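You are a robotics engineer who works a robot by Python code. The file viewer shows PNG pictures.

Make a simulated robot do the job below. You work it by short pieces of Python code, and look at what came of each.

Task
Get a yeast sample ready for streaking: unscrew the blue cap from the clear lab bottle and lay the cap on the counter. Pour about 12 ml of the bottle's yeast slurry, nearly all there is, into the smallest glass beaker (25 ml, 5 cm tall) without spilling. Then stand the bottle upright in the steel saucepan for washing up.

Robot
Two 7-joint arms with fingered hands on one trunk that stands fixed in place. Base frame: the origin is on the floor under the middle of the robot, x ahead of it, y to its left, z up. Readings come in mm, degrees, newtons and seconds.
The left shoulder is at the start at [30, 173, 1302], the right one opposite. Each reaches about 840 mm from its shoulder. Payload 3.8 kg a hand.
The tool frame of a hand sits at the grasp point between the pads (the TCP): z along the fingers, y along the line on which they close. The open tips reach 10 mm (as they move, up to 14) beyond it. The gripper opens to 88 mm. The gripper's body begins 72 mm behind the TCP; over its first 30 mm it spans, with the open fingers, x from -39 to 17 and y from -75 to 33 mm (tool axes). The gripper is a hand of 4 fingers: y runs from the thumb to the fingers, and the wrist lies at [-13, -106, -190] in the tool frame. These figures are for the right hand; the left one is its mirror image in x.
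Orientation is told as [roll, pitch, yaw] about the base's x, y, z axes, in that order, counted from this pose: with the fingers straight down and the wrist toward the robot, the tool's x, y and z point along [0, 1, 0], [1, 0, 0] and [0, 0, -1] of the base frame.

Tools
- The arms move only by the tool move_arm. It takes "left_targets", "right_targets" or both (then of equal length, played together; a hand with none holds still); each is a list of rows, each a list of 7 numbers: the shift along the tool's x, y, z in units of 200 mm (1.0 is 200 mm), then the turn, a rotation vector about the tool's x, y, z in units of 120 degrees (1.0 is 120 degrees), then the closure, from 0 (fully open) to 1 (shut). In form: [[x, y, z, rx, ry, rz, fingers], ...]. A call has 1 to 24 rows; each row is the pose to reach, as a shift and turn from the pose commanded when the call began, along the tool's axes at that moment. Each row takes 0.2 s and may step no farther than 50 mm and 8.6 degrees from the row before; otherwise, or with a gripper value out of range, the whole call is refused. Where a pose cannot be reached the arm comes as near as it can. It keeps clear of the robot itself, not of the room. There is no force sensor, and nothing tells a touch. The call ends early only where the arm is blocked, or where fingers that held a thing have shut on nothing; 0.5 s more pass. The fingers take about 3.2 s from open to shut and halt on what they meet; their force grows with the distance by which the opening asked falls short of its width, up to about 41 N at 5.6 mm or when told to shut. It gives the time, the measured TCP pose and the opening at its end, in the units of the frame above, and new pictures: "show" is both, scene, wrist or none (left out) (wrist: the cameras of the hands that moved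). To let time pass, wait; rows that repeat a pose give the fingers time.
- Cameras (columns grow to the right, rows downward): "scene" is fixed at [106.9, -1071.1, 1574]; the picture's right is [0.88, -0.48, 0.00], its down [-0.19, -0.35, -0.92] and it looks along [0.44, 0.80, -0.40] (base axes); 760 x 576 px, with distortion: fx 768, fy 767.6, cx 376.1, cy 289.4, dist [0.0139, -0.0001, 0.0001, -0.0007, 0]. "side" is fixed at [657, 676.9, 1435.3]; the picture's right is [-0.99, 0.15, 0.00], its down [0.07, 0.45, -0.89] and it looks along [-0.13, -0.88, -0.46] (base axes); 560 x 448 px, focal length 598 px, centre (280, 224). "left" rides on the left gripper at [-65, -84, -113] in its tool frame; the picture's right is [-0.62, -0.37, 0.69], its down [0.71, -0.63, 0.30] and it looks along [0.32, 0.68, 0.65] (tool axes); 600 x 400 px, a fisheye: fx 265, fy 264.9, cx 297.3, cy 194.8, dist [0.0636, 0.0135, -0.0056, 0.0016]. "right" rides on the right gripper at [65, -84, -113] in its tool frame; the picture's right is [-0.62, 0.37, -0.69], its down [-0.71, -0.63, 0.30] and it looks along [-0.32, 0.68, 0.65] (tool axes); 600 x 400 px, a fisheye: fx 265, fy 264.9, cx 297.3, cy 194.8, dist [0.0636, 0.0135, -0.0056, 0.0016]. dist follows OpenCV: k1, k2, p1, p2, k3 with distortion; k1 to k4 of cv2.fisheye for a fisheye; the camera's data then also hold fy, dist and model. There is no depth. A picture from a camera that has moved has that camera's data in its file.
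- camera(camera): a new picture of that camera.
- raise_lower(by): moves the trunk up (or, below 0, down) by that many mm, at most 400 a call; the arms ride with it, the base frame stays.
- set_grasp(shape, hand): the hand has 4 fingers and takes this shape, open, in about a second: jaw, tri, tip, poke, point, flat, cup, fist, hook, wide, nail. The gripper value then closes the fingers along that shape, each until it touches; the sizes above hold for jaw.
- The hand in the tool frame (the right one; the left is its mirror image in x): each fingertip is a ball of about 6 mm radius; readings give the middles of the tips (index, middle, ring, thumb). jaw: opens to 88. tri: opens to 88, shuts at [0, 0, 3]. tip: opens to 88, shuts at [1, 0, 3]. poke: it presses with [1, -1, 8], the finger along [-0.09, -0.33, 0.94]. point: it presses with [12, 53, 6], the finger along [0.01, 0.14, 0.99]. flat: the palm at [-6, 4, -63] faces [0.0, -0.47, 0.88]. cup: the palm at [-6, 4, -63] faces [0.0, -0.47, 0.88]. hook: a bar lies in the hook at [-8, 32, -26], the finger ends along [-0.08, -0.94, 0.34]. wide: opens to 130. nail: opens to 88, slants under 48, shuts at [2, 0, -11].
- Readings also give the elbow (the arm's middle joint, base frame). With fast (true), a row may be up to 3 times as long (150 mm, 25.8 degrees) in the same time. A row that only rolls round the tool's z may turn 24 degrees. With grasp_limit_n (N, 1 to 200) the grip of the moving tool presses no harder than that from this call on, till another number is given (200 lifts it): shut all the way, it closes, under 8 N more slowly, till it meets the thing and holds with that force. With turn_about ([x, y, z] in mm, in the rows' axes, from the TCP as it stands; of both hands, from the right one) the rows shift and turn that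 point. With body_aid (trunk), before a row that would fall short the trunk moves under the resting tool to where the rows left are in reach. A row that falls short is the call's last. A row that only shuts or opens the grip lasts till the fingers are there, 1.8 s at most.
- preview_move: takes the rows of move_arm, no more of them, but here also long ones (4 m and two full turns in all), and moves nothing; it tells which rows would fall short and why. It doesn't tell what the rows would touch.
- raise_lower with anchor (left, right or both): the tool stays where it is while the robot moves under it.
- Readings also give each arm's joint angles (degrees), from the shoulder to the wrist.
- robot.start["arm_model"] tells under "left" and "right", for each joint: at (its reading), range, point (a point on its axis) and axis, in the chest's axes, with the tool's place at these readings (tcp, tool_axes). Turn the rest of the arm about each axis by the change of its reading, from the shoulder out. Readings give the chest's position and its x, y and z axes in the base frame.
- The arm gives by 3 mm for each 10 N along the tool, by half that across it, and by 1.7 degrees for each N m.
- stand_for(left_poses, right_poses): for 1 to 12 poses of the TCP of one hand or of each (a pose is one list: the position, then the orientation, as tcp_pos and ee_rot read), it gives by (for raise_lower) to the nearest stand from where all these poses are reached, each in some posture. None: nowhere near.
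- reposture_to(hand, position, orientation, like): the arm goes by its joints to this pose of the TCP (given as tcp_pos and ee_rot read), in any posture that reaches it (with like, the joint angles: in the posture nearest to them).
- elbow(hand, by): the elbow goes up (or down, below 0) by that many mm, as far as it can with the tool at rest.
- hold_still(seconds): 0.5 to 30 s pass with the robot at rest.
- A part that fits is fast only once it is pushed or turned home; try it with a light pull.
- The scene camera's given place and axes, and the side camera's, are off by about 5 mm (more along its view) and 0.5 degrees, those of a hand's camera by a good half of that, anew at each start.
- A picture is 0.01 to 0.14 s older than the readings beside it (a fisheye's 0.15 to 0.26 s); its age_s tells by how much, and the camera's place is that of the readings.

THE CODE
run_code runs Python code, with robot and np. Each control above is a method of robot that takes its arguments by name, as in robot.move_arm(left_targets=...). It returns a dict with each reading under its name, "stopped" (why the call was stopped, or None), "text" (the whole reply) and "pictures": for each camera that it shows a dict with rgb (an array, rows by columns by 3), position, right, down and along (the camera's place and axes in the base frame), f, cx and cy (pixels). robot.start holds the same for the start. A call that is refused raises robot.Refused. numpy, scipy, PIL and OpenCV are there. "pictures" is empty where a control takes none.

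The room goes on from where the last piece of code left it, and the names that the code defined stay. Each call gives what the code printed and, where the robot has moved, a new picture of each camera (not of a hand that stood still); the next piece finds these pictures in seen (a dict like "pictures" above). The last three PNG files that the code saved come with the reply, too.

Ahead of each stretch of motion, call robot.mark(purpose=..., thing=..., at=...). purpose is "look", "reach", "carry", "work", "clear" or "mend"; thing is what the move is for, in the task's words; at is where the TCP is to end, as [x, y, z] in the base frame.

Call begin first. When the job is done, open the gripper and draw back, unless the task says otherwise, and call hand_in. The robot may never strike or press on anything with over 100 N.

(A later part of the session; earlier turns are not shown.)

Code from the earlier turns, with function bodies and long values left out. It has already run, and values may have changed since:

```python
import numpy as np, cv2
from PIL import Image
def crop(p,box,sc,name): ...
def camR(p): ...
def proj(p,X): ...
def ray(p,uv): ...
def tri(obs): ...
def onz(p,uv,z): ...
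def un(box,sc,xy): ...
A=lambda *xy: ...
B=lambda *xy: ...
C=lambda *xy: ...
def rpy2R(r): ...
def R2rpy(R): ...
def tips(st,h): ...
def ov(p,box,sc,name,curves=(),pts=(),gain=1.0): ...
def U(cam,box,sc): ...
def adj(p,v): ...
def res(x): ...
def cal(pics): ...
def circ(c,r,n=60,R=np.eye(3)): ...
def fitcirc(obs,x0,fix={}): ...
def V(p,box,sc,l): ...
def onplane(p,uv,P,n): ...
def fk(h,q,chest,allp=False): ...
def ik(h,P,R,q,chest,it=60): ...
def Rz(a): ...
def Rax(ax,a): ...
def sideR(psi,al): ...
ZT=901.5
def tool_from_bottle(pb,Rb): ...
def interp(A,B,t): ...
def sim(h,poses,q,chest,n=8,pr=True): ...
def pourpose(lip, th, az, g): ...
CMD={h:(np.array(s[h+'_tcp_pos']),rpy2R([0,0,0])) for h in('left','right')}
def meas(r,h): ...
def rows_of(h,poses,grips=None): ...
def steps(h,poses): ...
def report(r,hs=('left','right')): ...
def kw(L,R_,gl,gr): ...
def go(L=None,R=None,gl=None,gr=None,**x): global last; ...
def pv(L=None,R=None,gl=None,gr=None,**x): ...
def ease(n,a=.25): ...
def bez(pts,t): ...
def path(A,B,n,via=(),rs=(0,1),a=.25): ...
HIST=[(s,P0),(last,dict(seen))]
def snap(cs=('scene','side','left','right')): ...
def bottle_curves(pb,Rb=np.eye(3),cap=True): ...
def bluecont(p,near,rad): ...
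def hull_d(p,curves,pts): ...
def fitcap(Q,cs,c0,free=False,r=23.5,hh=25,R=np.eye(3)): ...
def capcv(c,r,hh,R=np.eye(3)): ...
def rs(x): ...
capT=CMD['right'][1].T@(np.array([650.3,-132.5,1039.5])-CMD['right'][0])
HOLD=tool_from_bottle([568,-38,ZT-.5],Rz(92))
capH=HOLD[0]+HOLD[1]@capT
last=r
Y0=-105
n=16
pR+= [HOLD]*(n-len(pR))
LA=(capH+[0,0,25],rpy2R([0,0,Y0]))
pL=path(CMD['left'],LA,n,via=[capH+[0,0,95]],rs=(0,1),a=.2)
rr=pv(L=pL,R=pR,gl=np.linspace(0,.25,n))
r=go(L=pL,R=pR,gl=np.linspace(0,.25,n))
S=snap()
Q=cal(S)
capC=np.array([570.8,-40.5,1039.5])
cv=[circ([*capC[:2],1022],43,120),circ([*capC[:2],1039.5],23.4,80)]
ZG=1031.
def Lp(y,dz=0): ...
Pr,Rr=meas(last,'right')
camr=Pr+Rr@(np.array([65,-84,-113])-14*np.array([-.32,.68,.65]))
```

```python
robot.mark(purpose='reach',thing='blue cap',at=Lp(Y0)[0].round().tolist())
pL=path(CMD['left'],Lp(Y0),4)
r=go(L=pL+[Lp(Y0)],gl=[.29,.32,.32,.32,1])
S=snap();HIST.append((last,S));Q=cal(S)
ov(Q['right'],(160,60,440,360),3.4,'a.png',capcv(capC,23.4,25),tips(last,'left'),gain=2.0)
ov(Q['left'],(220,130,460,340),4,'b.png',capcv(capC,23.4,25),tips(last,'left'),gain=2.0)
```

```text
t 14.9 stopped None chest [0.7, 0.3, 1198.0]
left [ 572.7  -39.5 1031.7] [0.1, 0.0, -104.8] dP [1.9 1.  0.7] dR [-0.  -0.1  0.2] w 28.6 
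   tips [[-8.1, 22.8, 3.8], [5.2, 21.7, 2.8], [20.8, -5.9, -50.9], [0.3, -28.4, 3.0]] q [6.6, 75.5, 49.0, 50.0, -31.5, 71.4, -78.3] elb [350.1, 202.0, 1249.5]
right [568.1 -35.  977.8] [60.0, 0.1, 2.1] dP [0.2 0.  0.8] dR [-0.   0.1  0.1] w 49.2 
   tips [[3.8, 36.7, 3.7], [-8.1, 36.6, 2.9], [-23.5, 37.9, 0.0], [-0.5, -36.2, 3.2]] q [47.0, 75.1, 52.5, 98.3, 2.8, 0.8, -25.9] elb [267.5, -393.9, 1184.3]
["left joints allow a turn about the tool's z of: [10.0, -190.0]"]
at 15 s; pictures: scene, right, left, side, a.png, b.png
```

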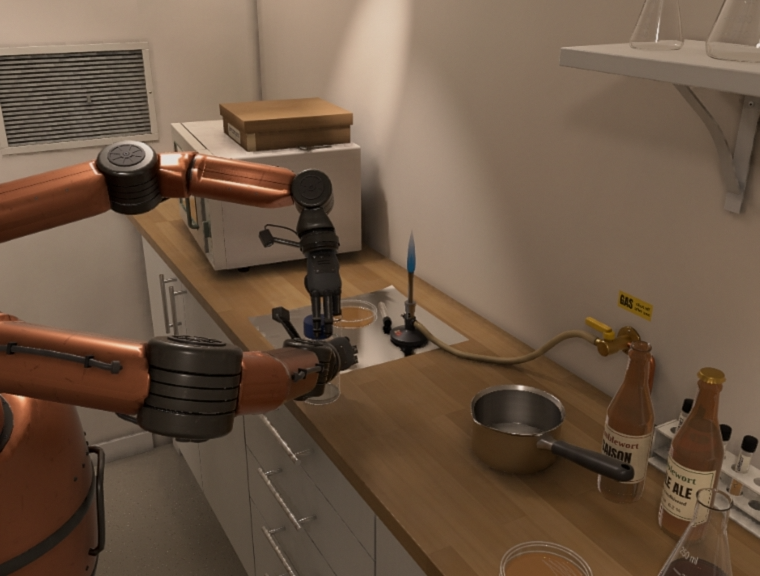

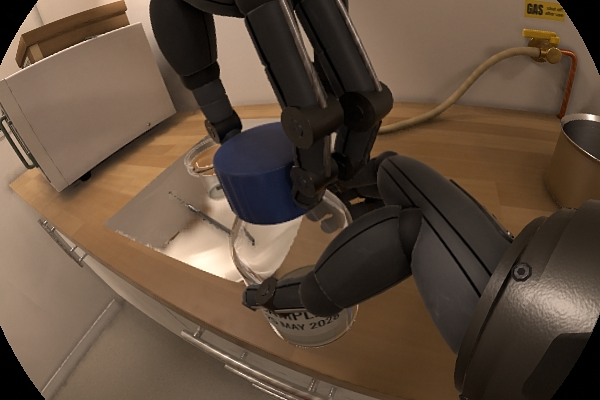

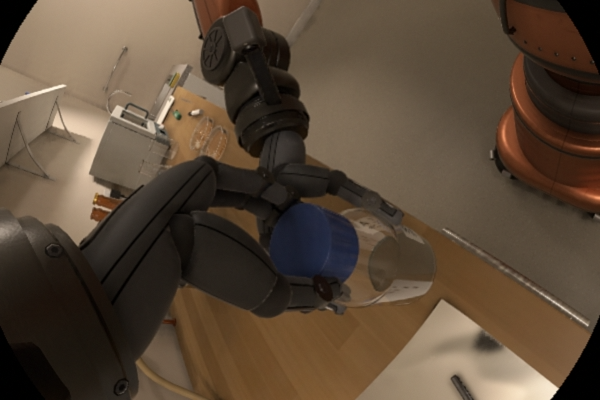

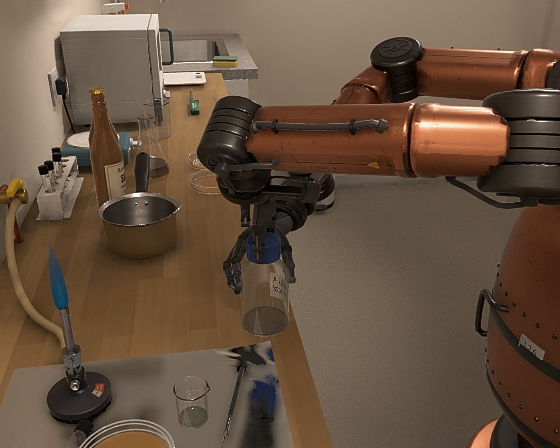

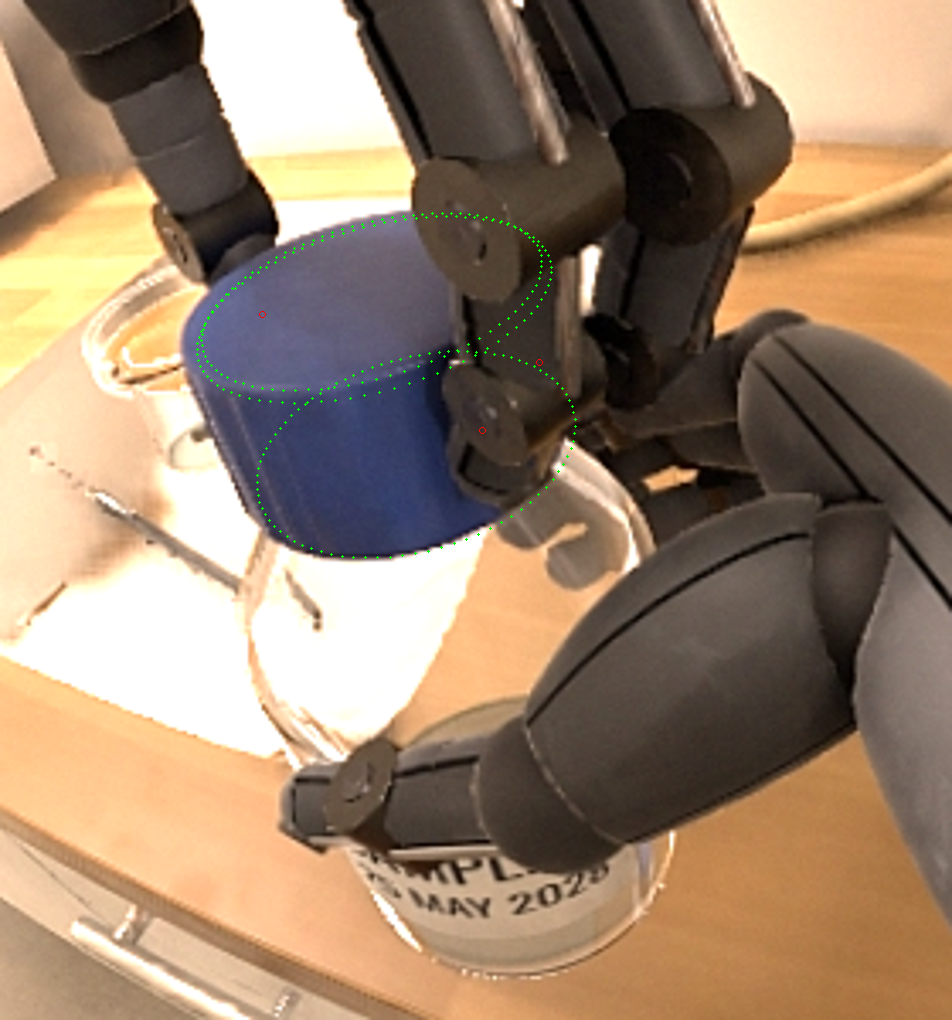

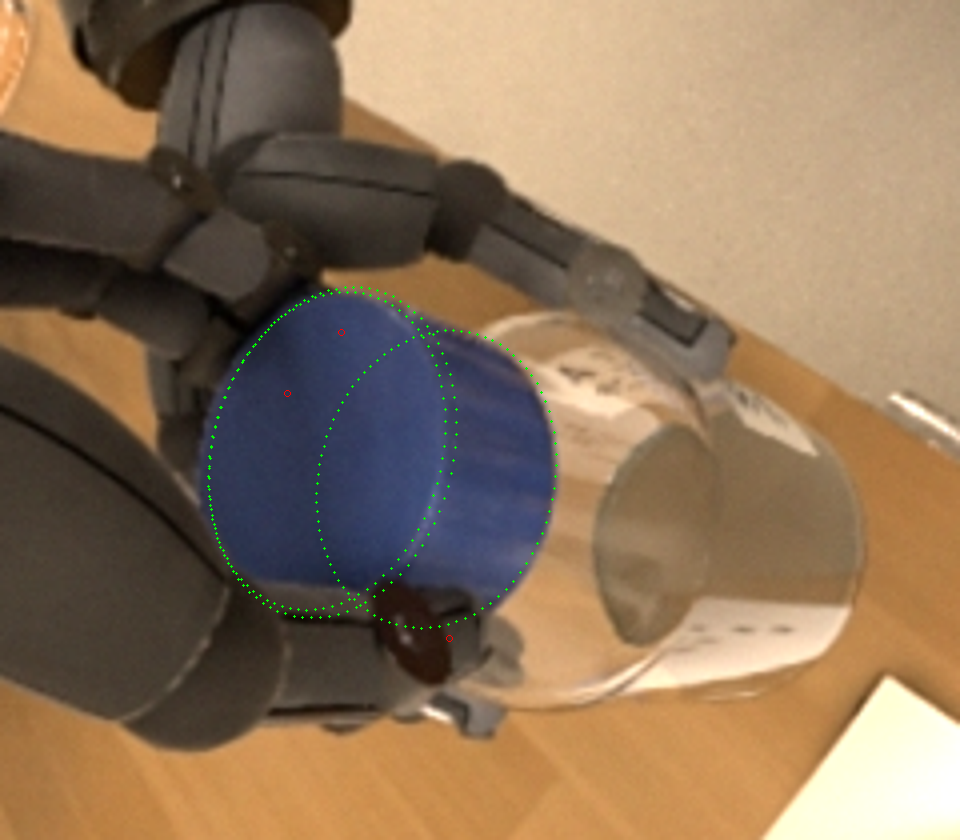

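```python
off=np.array([0,-1.5,0]); AXC=Lp(Y0)[0]+Lp(Y0)[1]@off
def Lt(y,dz=0):
    R=rpy2R([0,0,y]);return (AXC-R@off+[0,0,dz],R)
Y1=60
ys=Y0+(Y1-Y0)*ease(23,.14)
pL=[Lt(y,(y-Y0)/360*4) for y in ys];print(steps('left',pL))
robot.mark(purpose='work',thing='blue cap',at=pL[-1][0].round().tolist())
r=go(L=pL)
S=snap();HIST.append((last,S));Q=cal(S)
ov(Q['right'],(160,60,440,360),3.4,'a.png',capcv(capC,23.4,25),tips(last,'left'),gain=2.0)
ov(Q['left'],(220,130,460,340),4,'b.png',capcv(capC,23.4,25),tips(last,'left'),gain=2.0)
```

```text
[0.2 8.1]
t 19.8 stopped None chest [0.7, -0.2, 1200.8]
left [ 571.5  -37.5 1033.7] [0.0, -0.4, 60.0] dP [-0.4  0.3  0.9] dR [ 0.3 -0.2  0. ] w 25.9 
   tips [[-5.0, 23.0, 2.8], [9.7, 19.9, 2.3], [20.9, -3.3, -55.5], [1.6, -28.0, 2.0]] q [-55.6, 79.1, -52.7, 64.9, -2.7, 59.1, 91.8] elb [235.9, -46.0, 1325.0]
right [569.1 -34.6 979.4] [59.9, 0.1, 2.1] dP [1.2 0.4 2.4] dR [-0.1  0.1  0.1] w 48.5 
   tips [[5.5, 36.6, 3.9], [-10.0, 37.4, 4.2], [-22.6, 37.3, 0.3], [2.1, -36.2, 2.8]] q [47.0, 75.4, 52.4, 97.7, 2.7, 1.0, -26.1] elb [269.4, -394.3, 1186.6]
["left joints allow a turn about the tool's z of: [180.0, -30.0]"]
at 20 s; pictures: scene, left, side, a.png, b.png
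```

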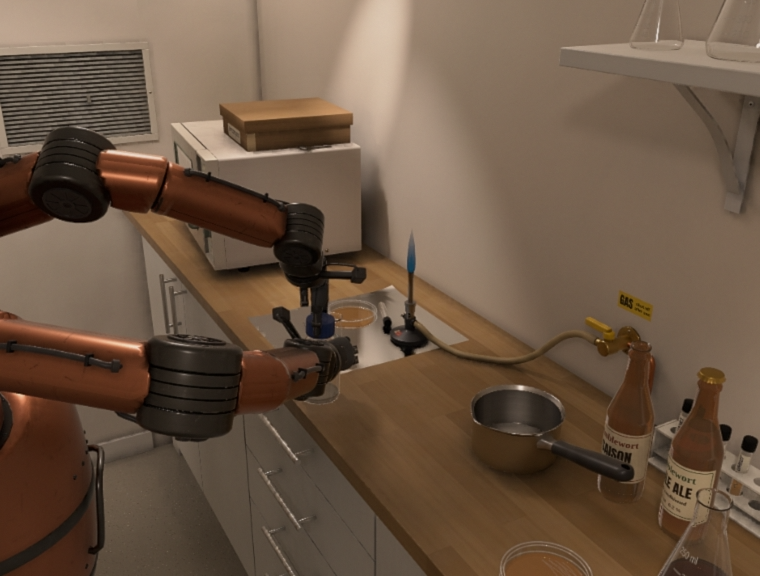

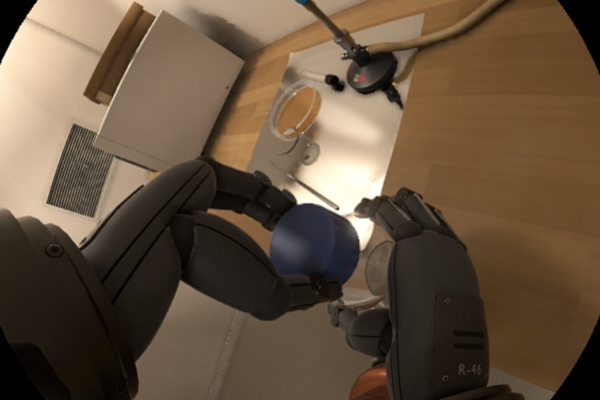

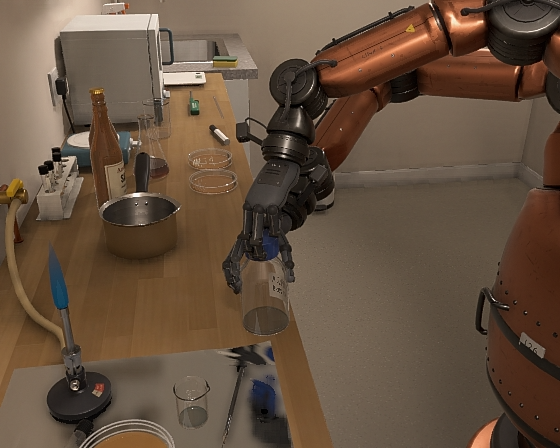

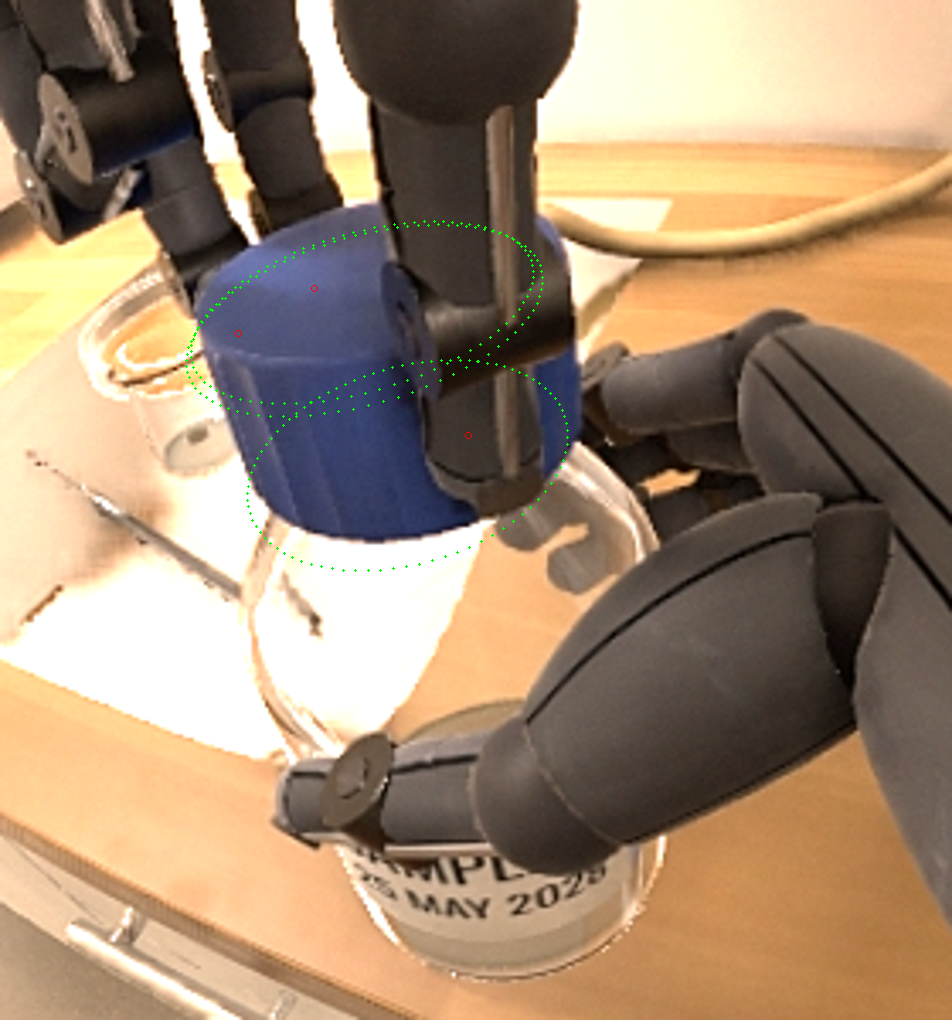

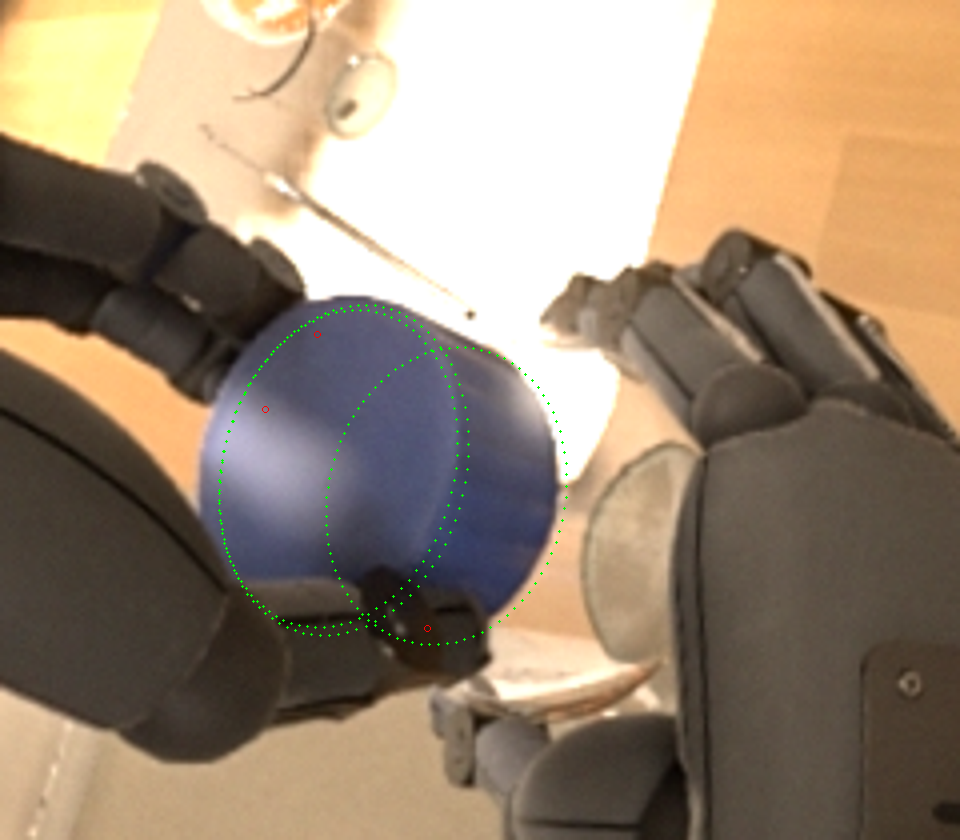

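```python
def enh(p,box,sc,gam=.7):
    a=(255*(p['rgb']/255.)**gam).astype(np.uint8)[box[1]:box[3],box[0]:box[2]]
    return cv2.resize(a,None,fx=sc,fy=sc,interpolation=cv2.INTER_CUBIC)
box=(200,105,380,360)
ims=[enh(HIST[i][1]['right'],box,4) for i in(-2,-1)]
Image.fromarray(np.hstack(ims)).save('a.png')
g0,g1=[cv2.cvtColor(i,cv2.COLOR_RGB2GRAY) for i in ims];Image.fromarray(np.dstack([g0,g1,g1])).save('b.png')
Image.fromarray(np.hstack([enh(HIST[i][1]['scene'],(285,295,365,410),7) for i in(-2,-1)])).save('c.png')
```

```text
at 20 s; pictures: a.png, b.png, c.png
```

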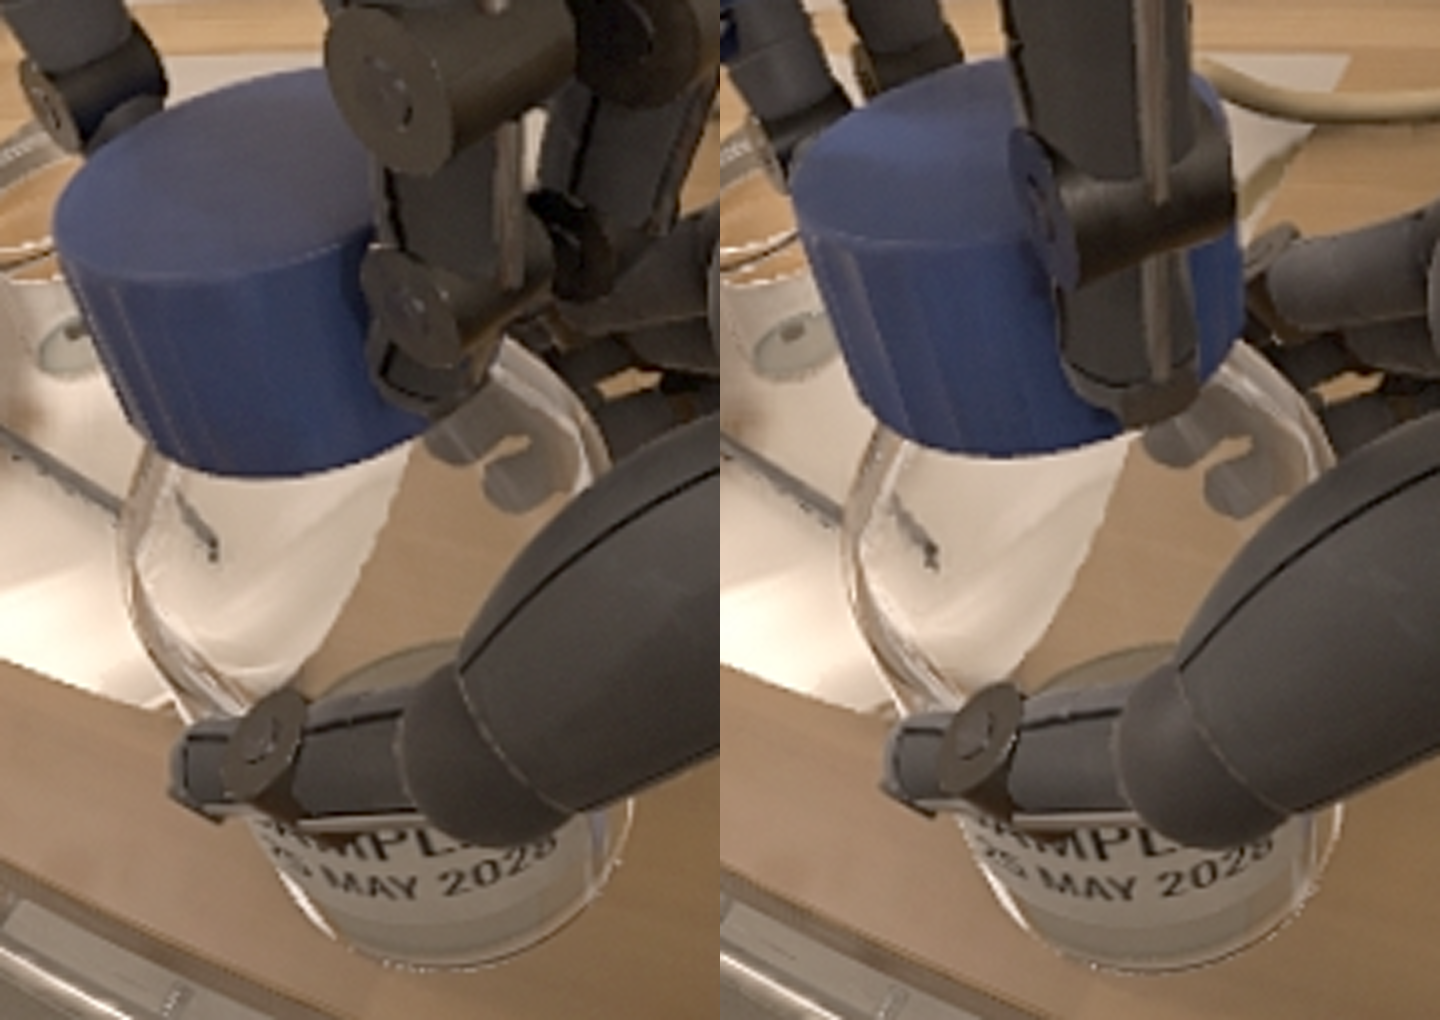

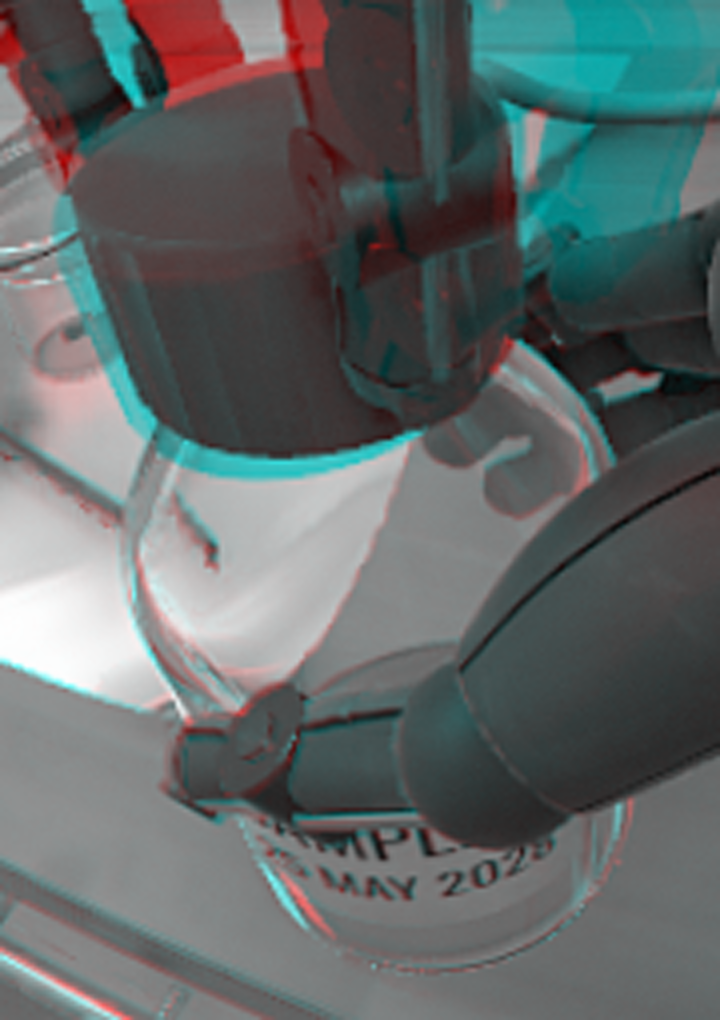

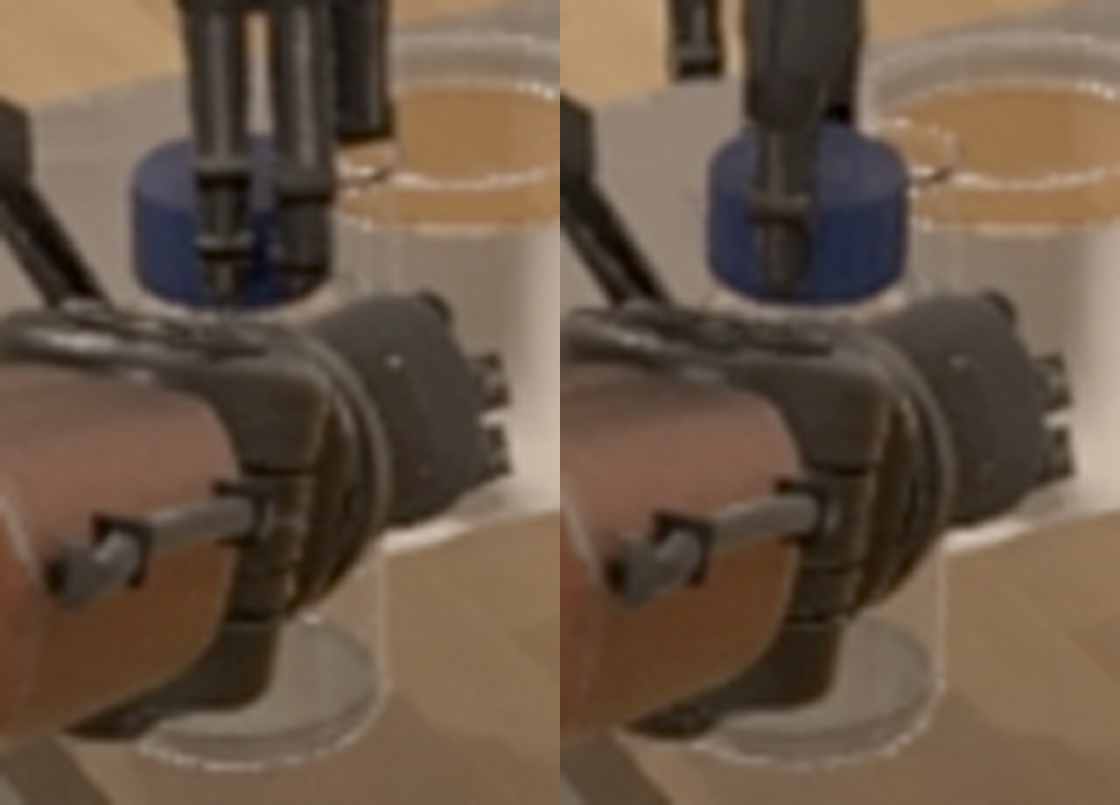

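```python
pL=[Lt(Y1,1.83+d_) for d_ in(2,4)]
robot.mark(purpose='work',thing='blue cap',at=pL[-1][0].round().tolist())
r=go(L=pL)
S=snap();HIST.append((last,S));Q=cal(S)
def cmp2(cam='right',box=(200,95,380,360),sc=4,i0=-2,i1=-1):
    ims=[enh(HIST[i][1][cam],box,sc) for i in(i0,i1)]
    Image.fromarray(np.hstack(ims)).save('a.png')
    g0,g1=[cv2.cvtColor(i,cv2.COLOR_RGB2GRAY) for i in ims];Image.fromarray(np.dstack([g0,g1,g1])).save('b.png')
cmp2()
```

```text
t 20.5 stopped None chest [1.0, -0.3, 1200.7]
left [ 572.2  -37.6 1035.4] [0.3, 0.1, 60.0] dP [ 0.3  0.2 -1.4] dR [ 0.1  0.3 -0. ] w 25.7 
   tips [[-5.0, 23.0, 2.8], [9.7, 19.9, 2.3], [20.9, -3.3, -55.5], [1.6, -28.0, 2.0]] q [-55.2, 78.9, -52.6, 64.4, -2.6, 59.6, 91.4] elb [234.9, -43.6, 1324.4]
right [569.6 -36.1 979.5] [59.9, 0.2, 2.1] dP [ 1.7 -1.1  2.5] dR [-0.1  0.2  0.1] w 48.5 
   tips [[5.5, 36.6, 3.9], [-9.6, 36.8, 4.7], [-22.6, 37.3, 0.3], [0.6, -36.3, 2.8]] q [46.9, 75.2, 52.4, 97.7, 2.8, 1.0, -25.9] elb [266.1, -392.7, 1187.6]
["left joints allow a turn about the tool's z of: [180.0, -30.0]"]
at 21 s; pictures: scene, side, a.png, b.png
```

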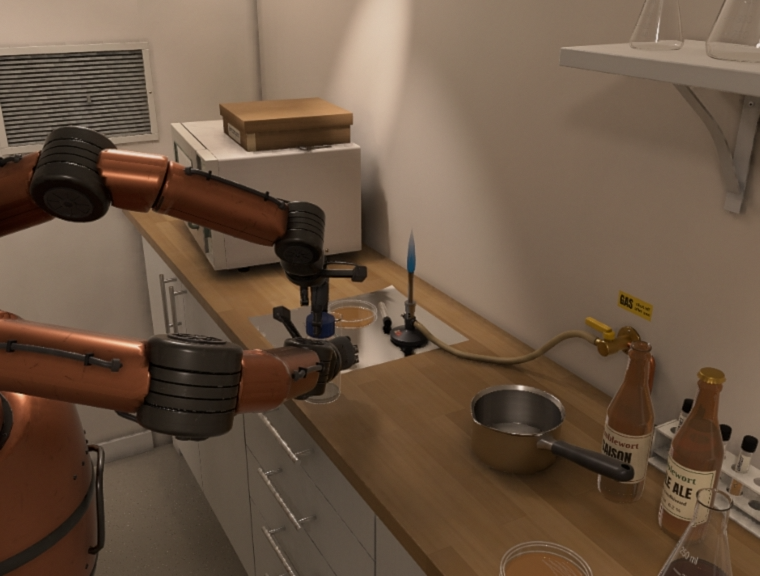

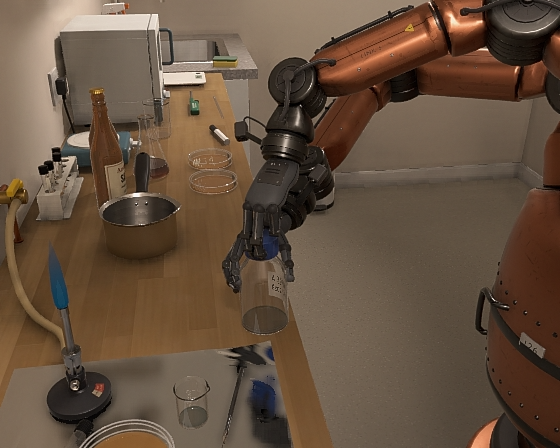

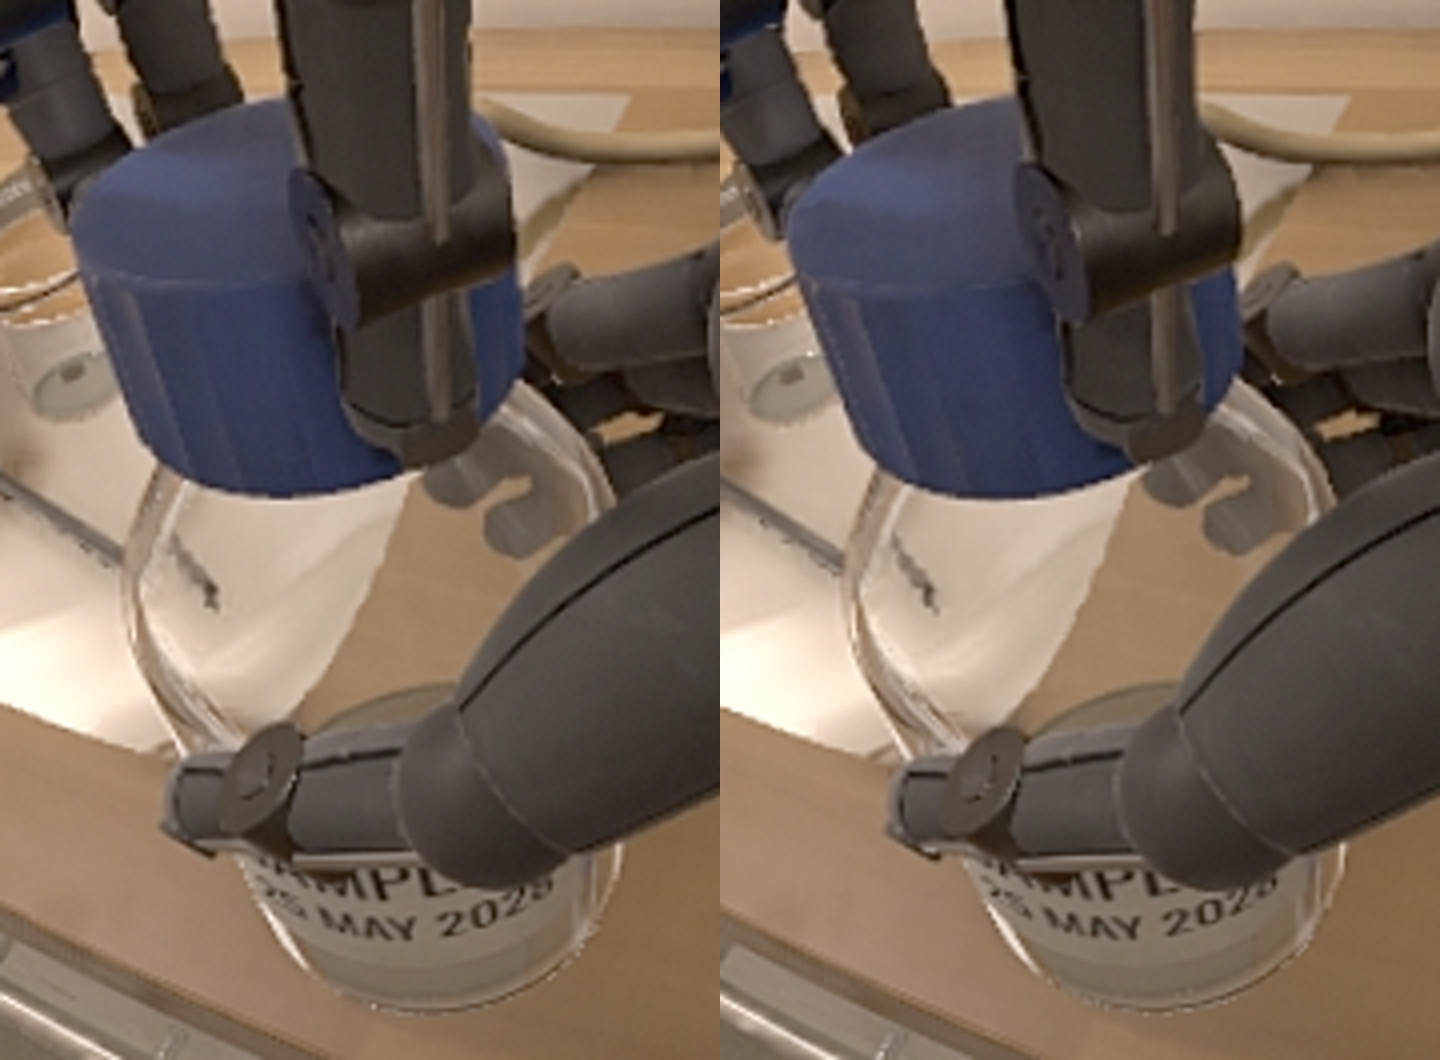

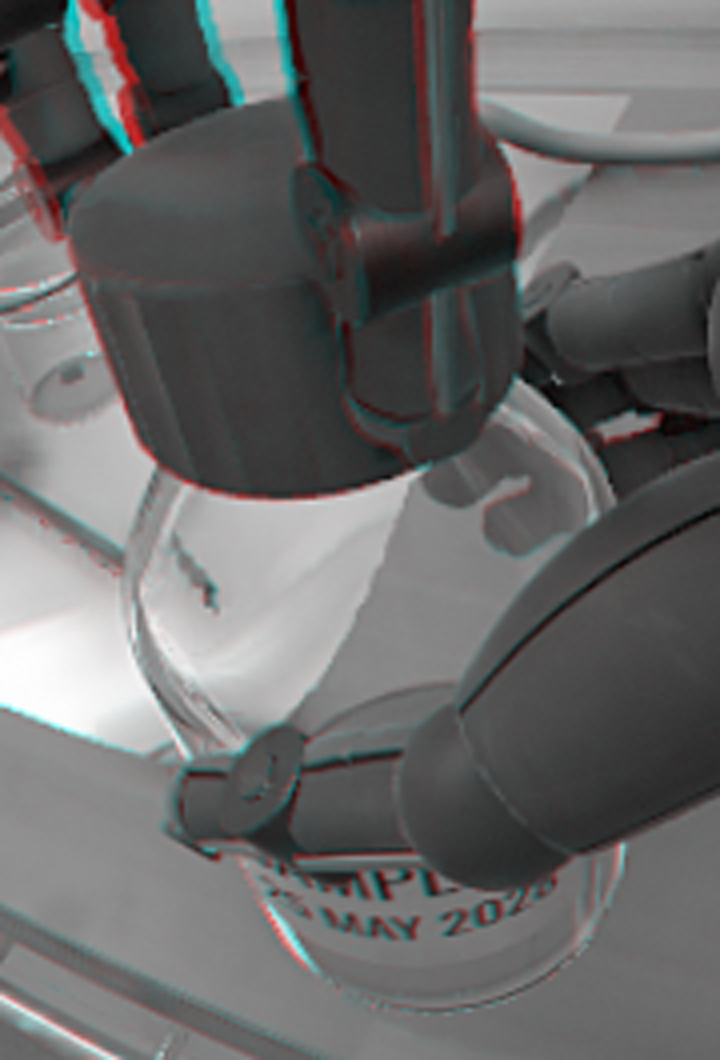

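```python
Pn=Lt(Y0,2.0)[0]
ys=[52]+list(np.linspace(52,-97,8)[1:])+[Y0]
pL=[CMD['left']]+[(Pn,rpy2R([0,0,y])) for y in ys];pL.append(pL[-1])
gl=[.3]*(len(pL)-1)+[1]
rr=pv(L=pL,gl=gl);assert 'every row is in reach' in rr['text']
robot.mark(purpose='reach',thing='blue cap',at=Pn.round().tolist())
r=go(L=pL,gl=gl)
S=snap();HIST.append((last,S));Q=cal(S)
cmp2(i0=-4)
```

```text
['every row is in reach', 'left fingertips at the last pose, as now bent (base frame): [[560.0, -61.0, 1031.0], [575.0, -62.0, 1031.0], [592.0, -42.0, 1089.0], [579.0, -13.0, 1032.0]]']
t 25.3 stopped None chest [0.8, -0.1, 1201.2]
left [ 572.   -40.7 1033.4] [-0.1, 0.0, -105.0] dP [ 1.2 -0.2  0.4] dR [0.  0.1 0. ] w 30.2 
   tips [[-7.3, 26.6, 3.8], [8.0, 26.1, 2.6], [20.7, -5.6, -50.9], [-0.3, -25.2, 1.8]] q [5.5, 74.4, 44.8, 50.2, -27.0, 70.5, -80.2] elb [348.5, 198.5, 1259.8]
right [569.  -35.2 978. ] [59.9, 0.0, 2.1] dP [ 1.1 -0.2  1. ] dR [-0.1 -0.   0.1] w 48.2 
   tips [[5.1, 36.5, 3.5], [-8.7, 38.2, 4.0], [-24.3, 37.6, 0.5], [0.9, -36.3, 3.5]] q [47.1, 75.6, 52.5, 97.8, 2.6, 0.9, -26.2] elb [270.2, -394.0, 1183.2]
["left joints allow a turn about the tool's z of: [10.0, -190.0]"]
at 25 s; pictures: scene, left, side, a.png, b.png
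```

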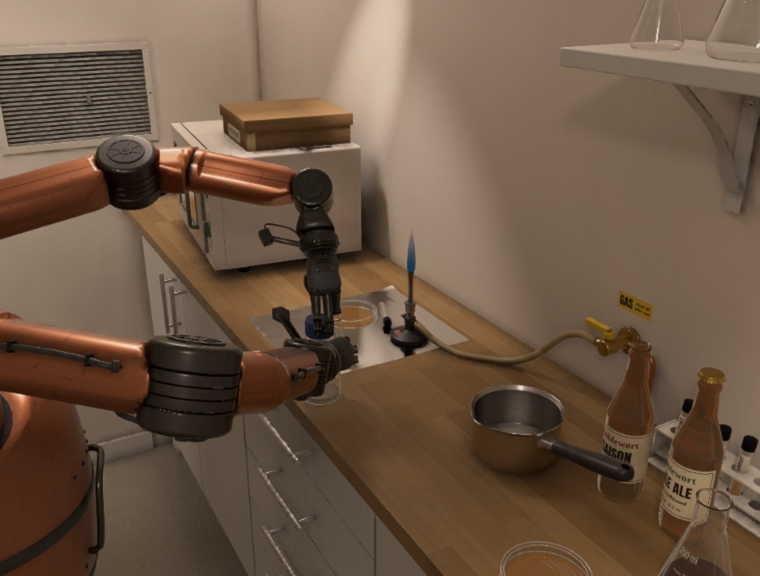

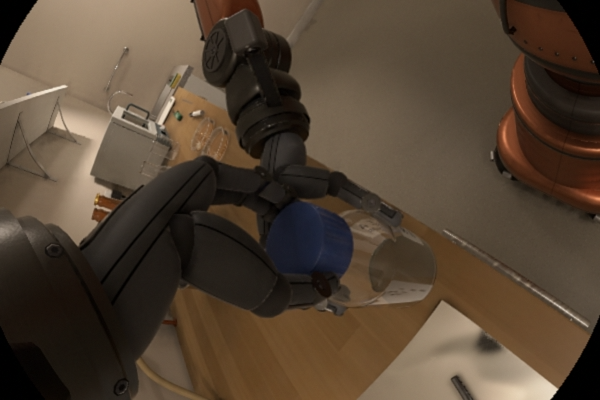

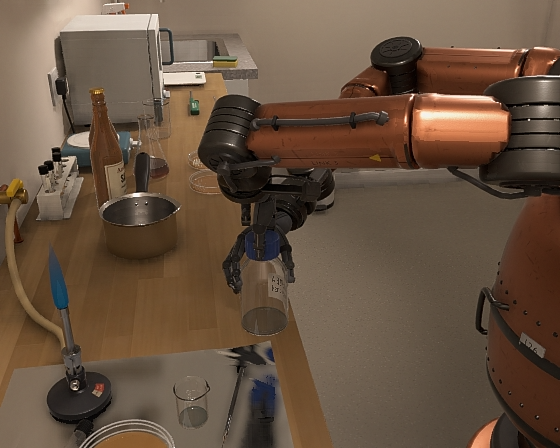

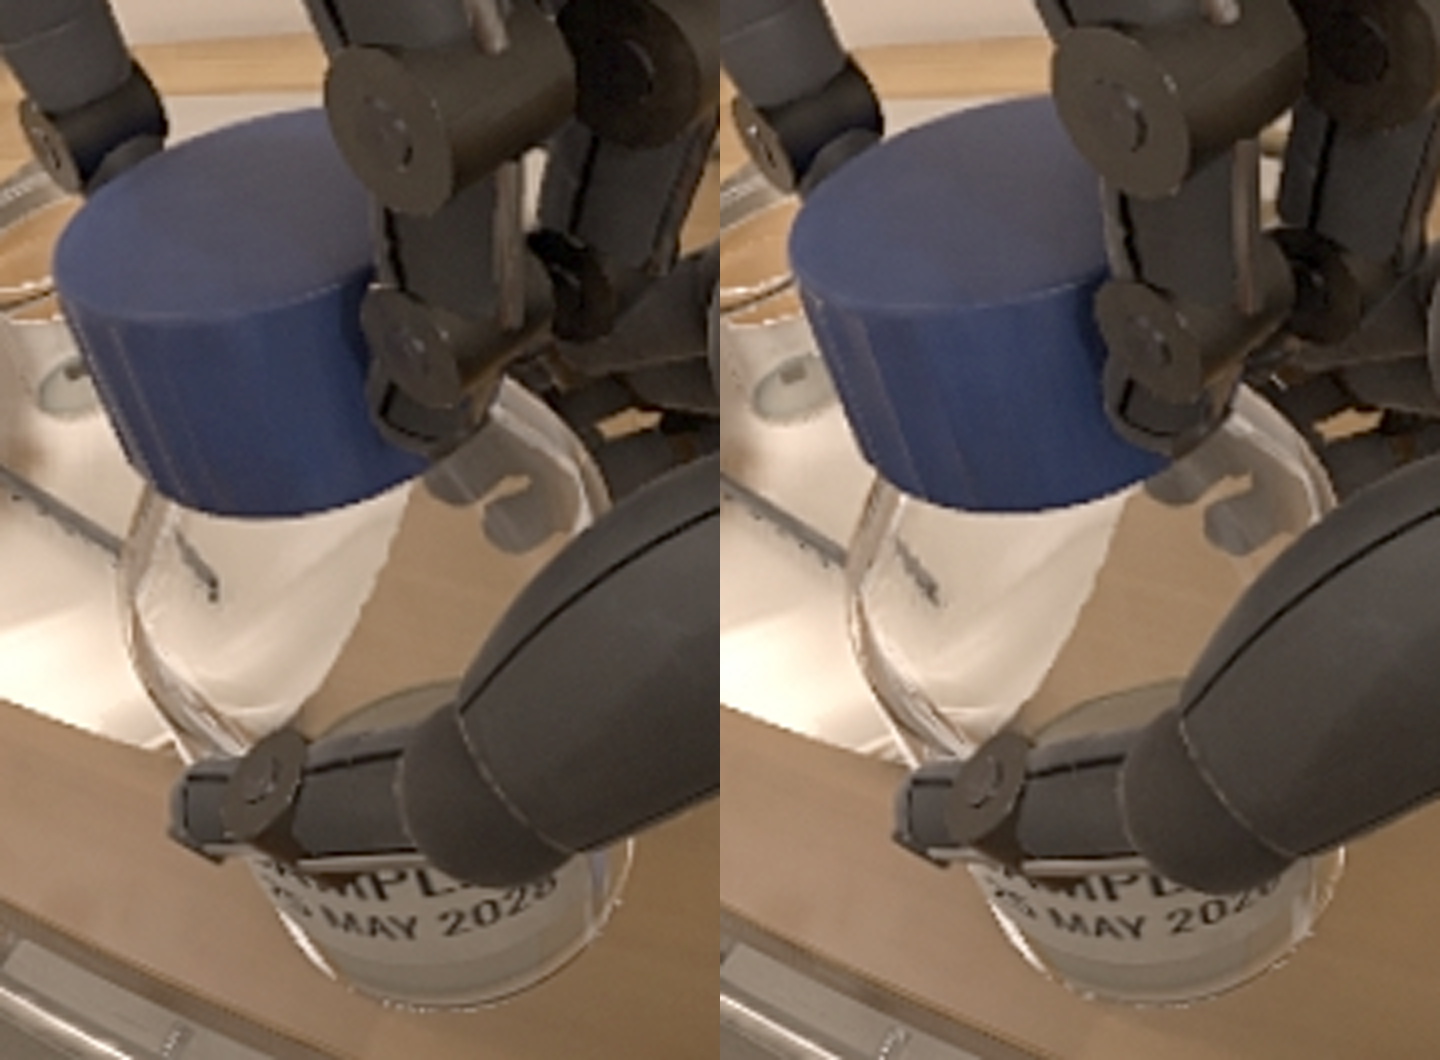

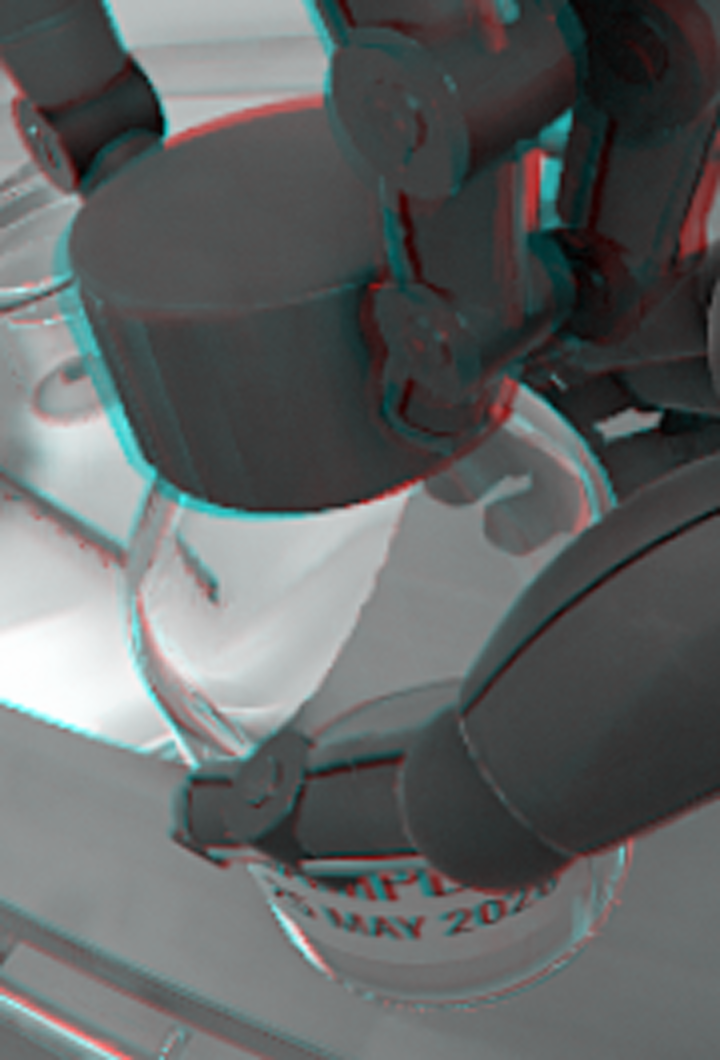

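```python
def stroke(offy,pull=4):
    P,R=CMD['left'];o=np.array([0,offy,0]);ax=P+R@o
    ys=Y0+(Y1-Y0)*ease(23,.14);out=[]
    for i,y in enumerate(ys):
        Ry=rpy2R([0,0,y]);out.append((ax-Ry@o+[0,0,(y-Y0)/360*4+pull*max(0,i-19)/3],Ry))
    return out
pL=stroke(1.2)
robot.mark(purpose='work',thing='blue cap',at=pL[-1][0].round().tolist())
r=go(L=pL)
S=snap();HIST.append((last,S));Q=cal(S)
cmp2(i0=-3)
```

```text
t 30.3 stopped None chest [1.1, -0.3, 1201.2]
left [ 570.8  -42.8 1035.8] [0.1, -0.5, 59.9] dP [ 0.9 -0.1 -3. ] dR [ 0.5 -0.2 -0.1] w 29.0 
   tips [[-7.3, 24.5, 3.2], [7.9, 24.6, 2.5], [21.2, -3.6, -54.6], [-0.3, -25.2, 1.8]] q [-58.8, 84.3, -63.0, 63.8, 10.4, 60.7, 84.8] elb [221.7, -63.3, 1305.9]
right [569.  -36.8 979.1] [59.9, 0.0, 2.1] dP [ 1.1 -1.8  2.1] dR [-0.1 -0.   0.1] w 48.2 
   tips [[5.1, 36.5, 3.5], [-8.8, 37.5, 4.6], [-24.3, 37.6, 0.5], [0.6, -36.7, 3.2]] q [47.2, 75.4, 52.5, 97.9, 2.5, 0.9, -26.2] elb [264.5, -394.3, 1185.3]
["left joints allow a turn about the tool's z of: [180.0, -30.0]"]
at 30 s; pictures: scene, left, side, a.png, b.png
```

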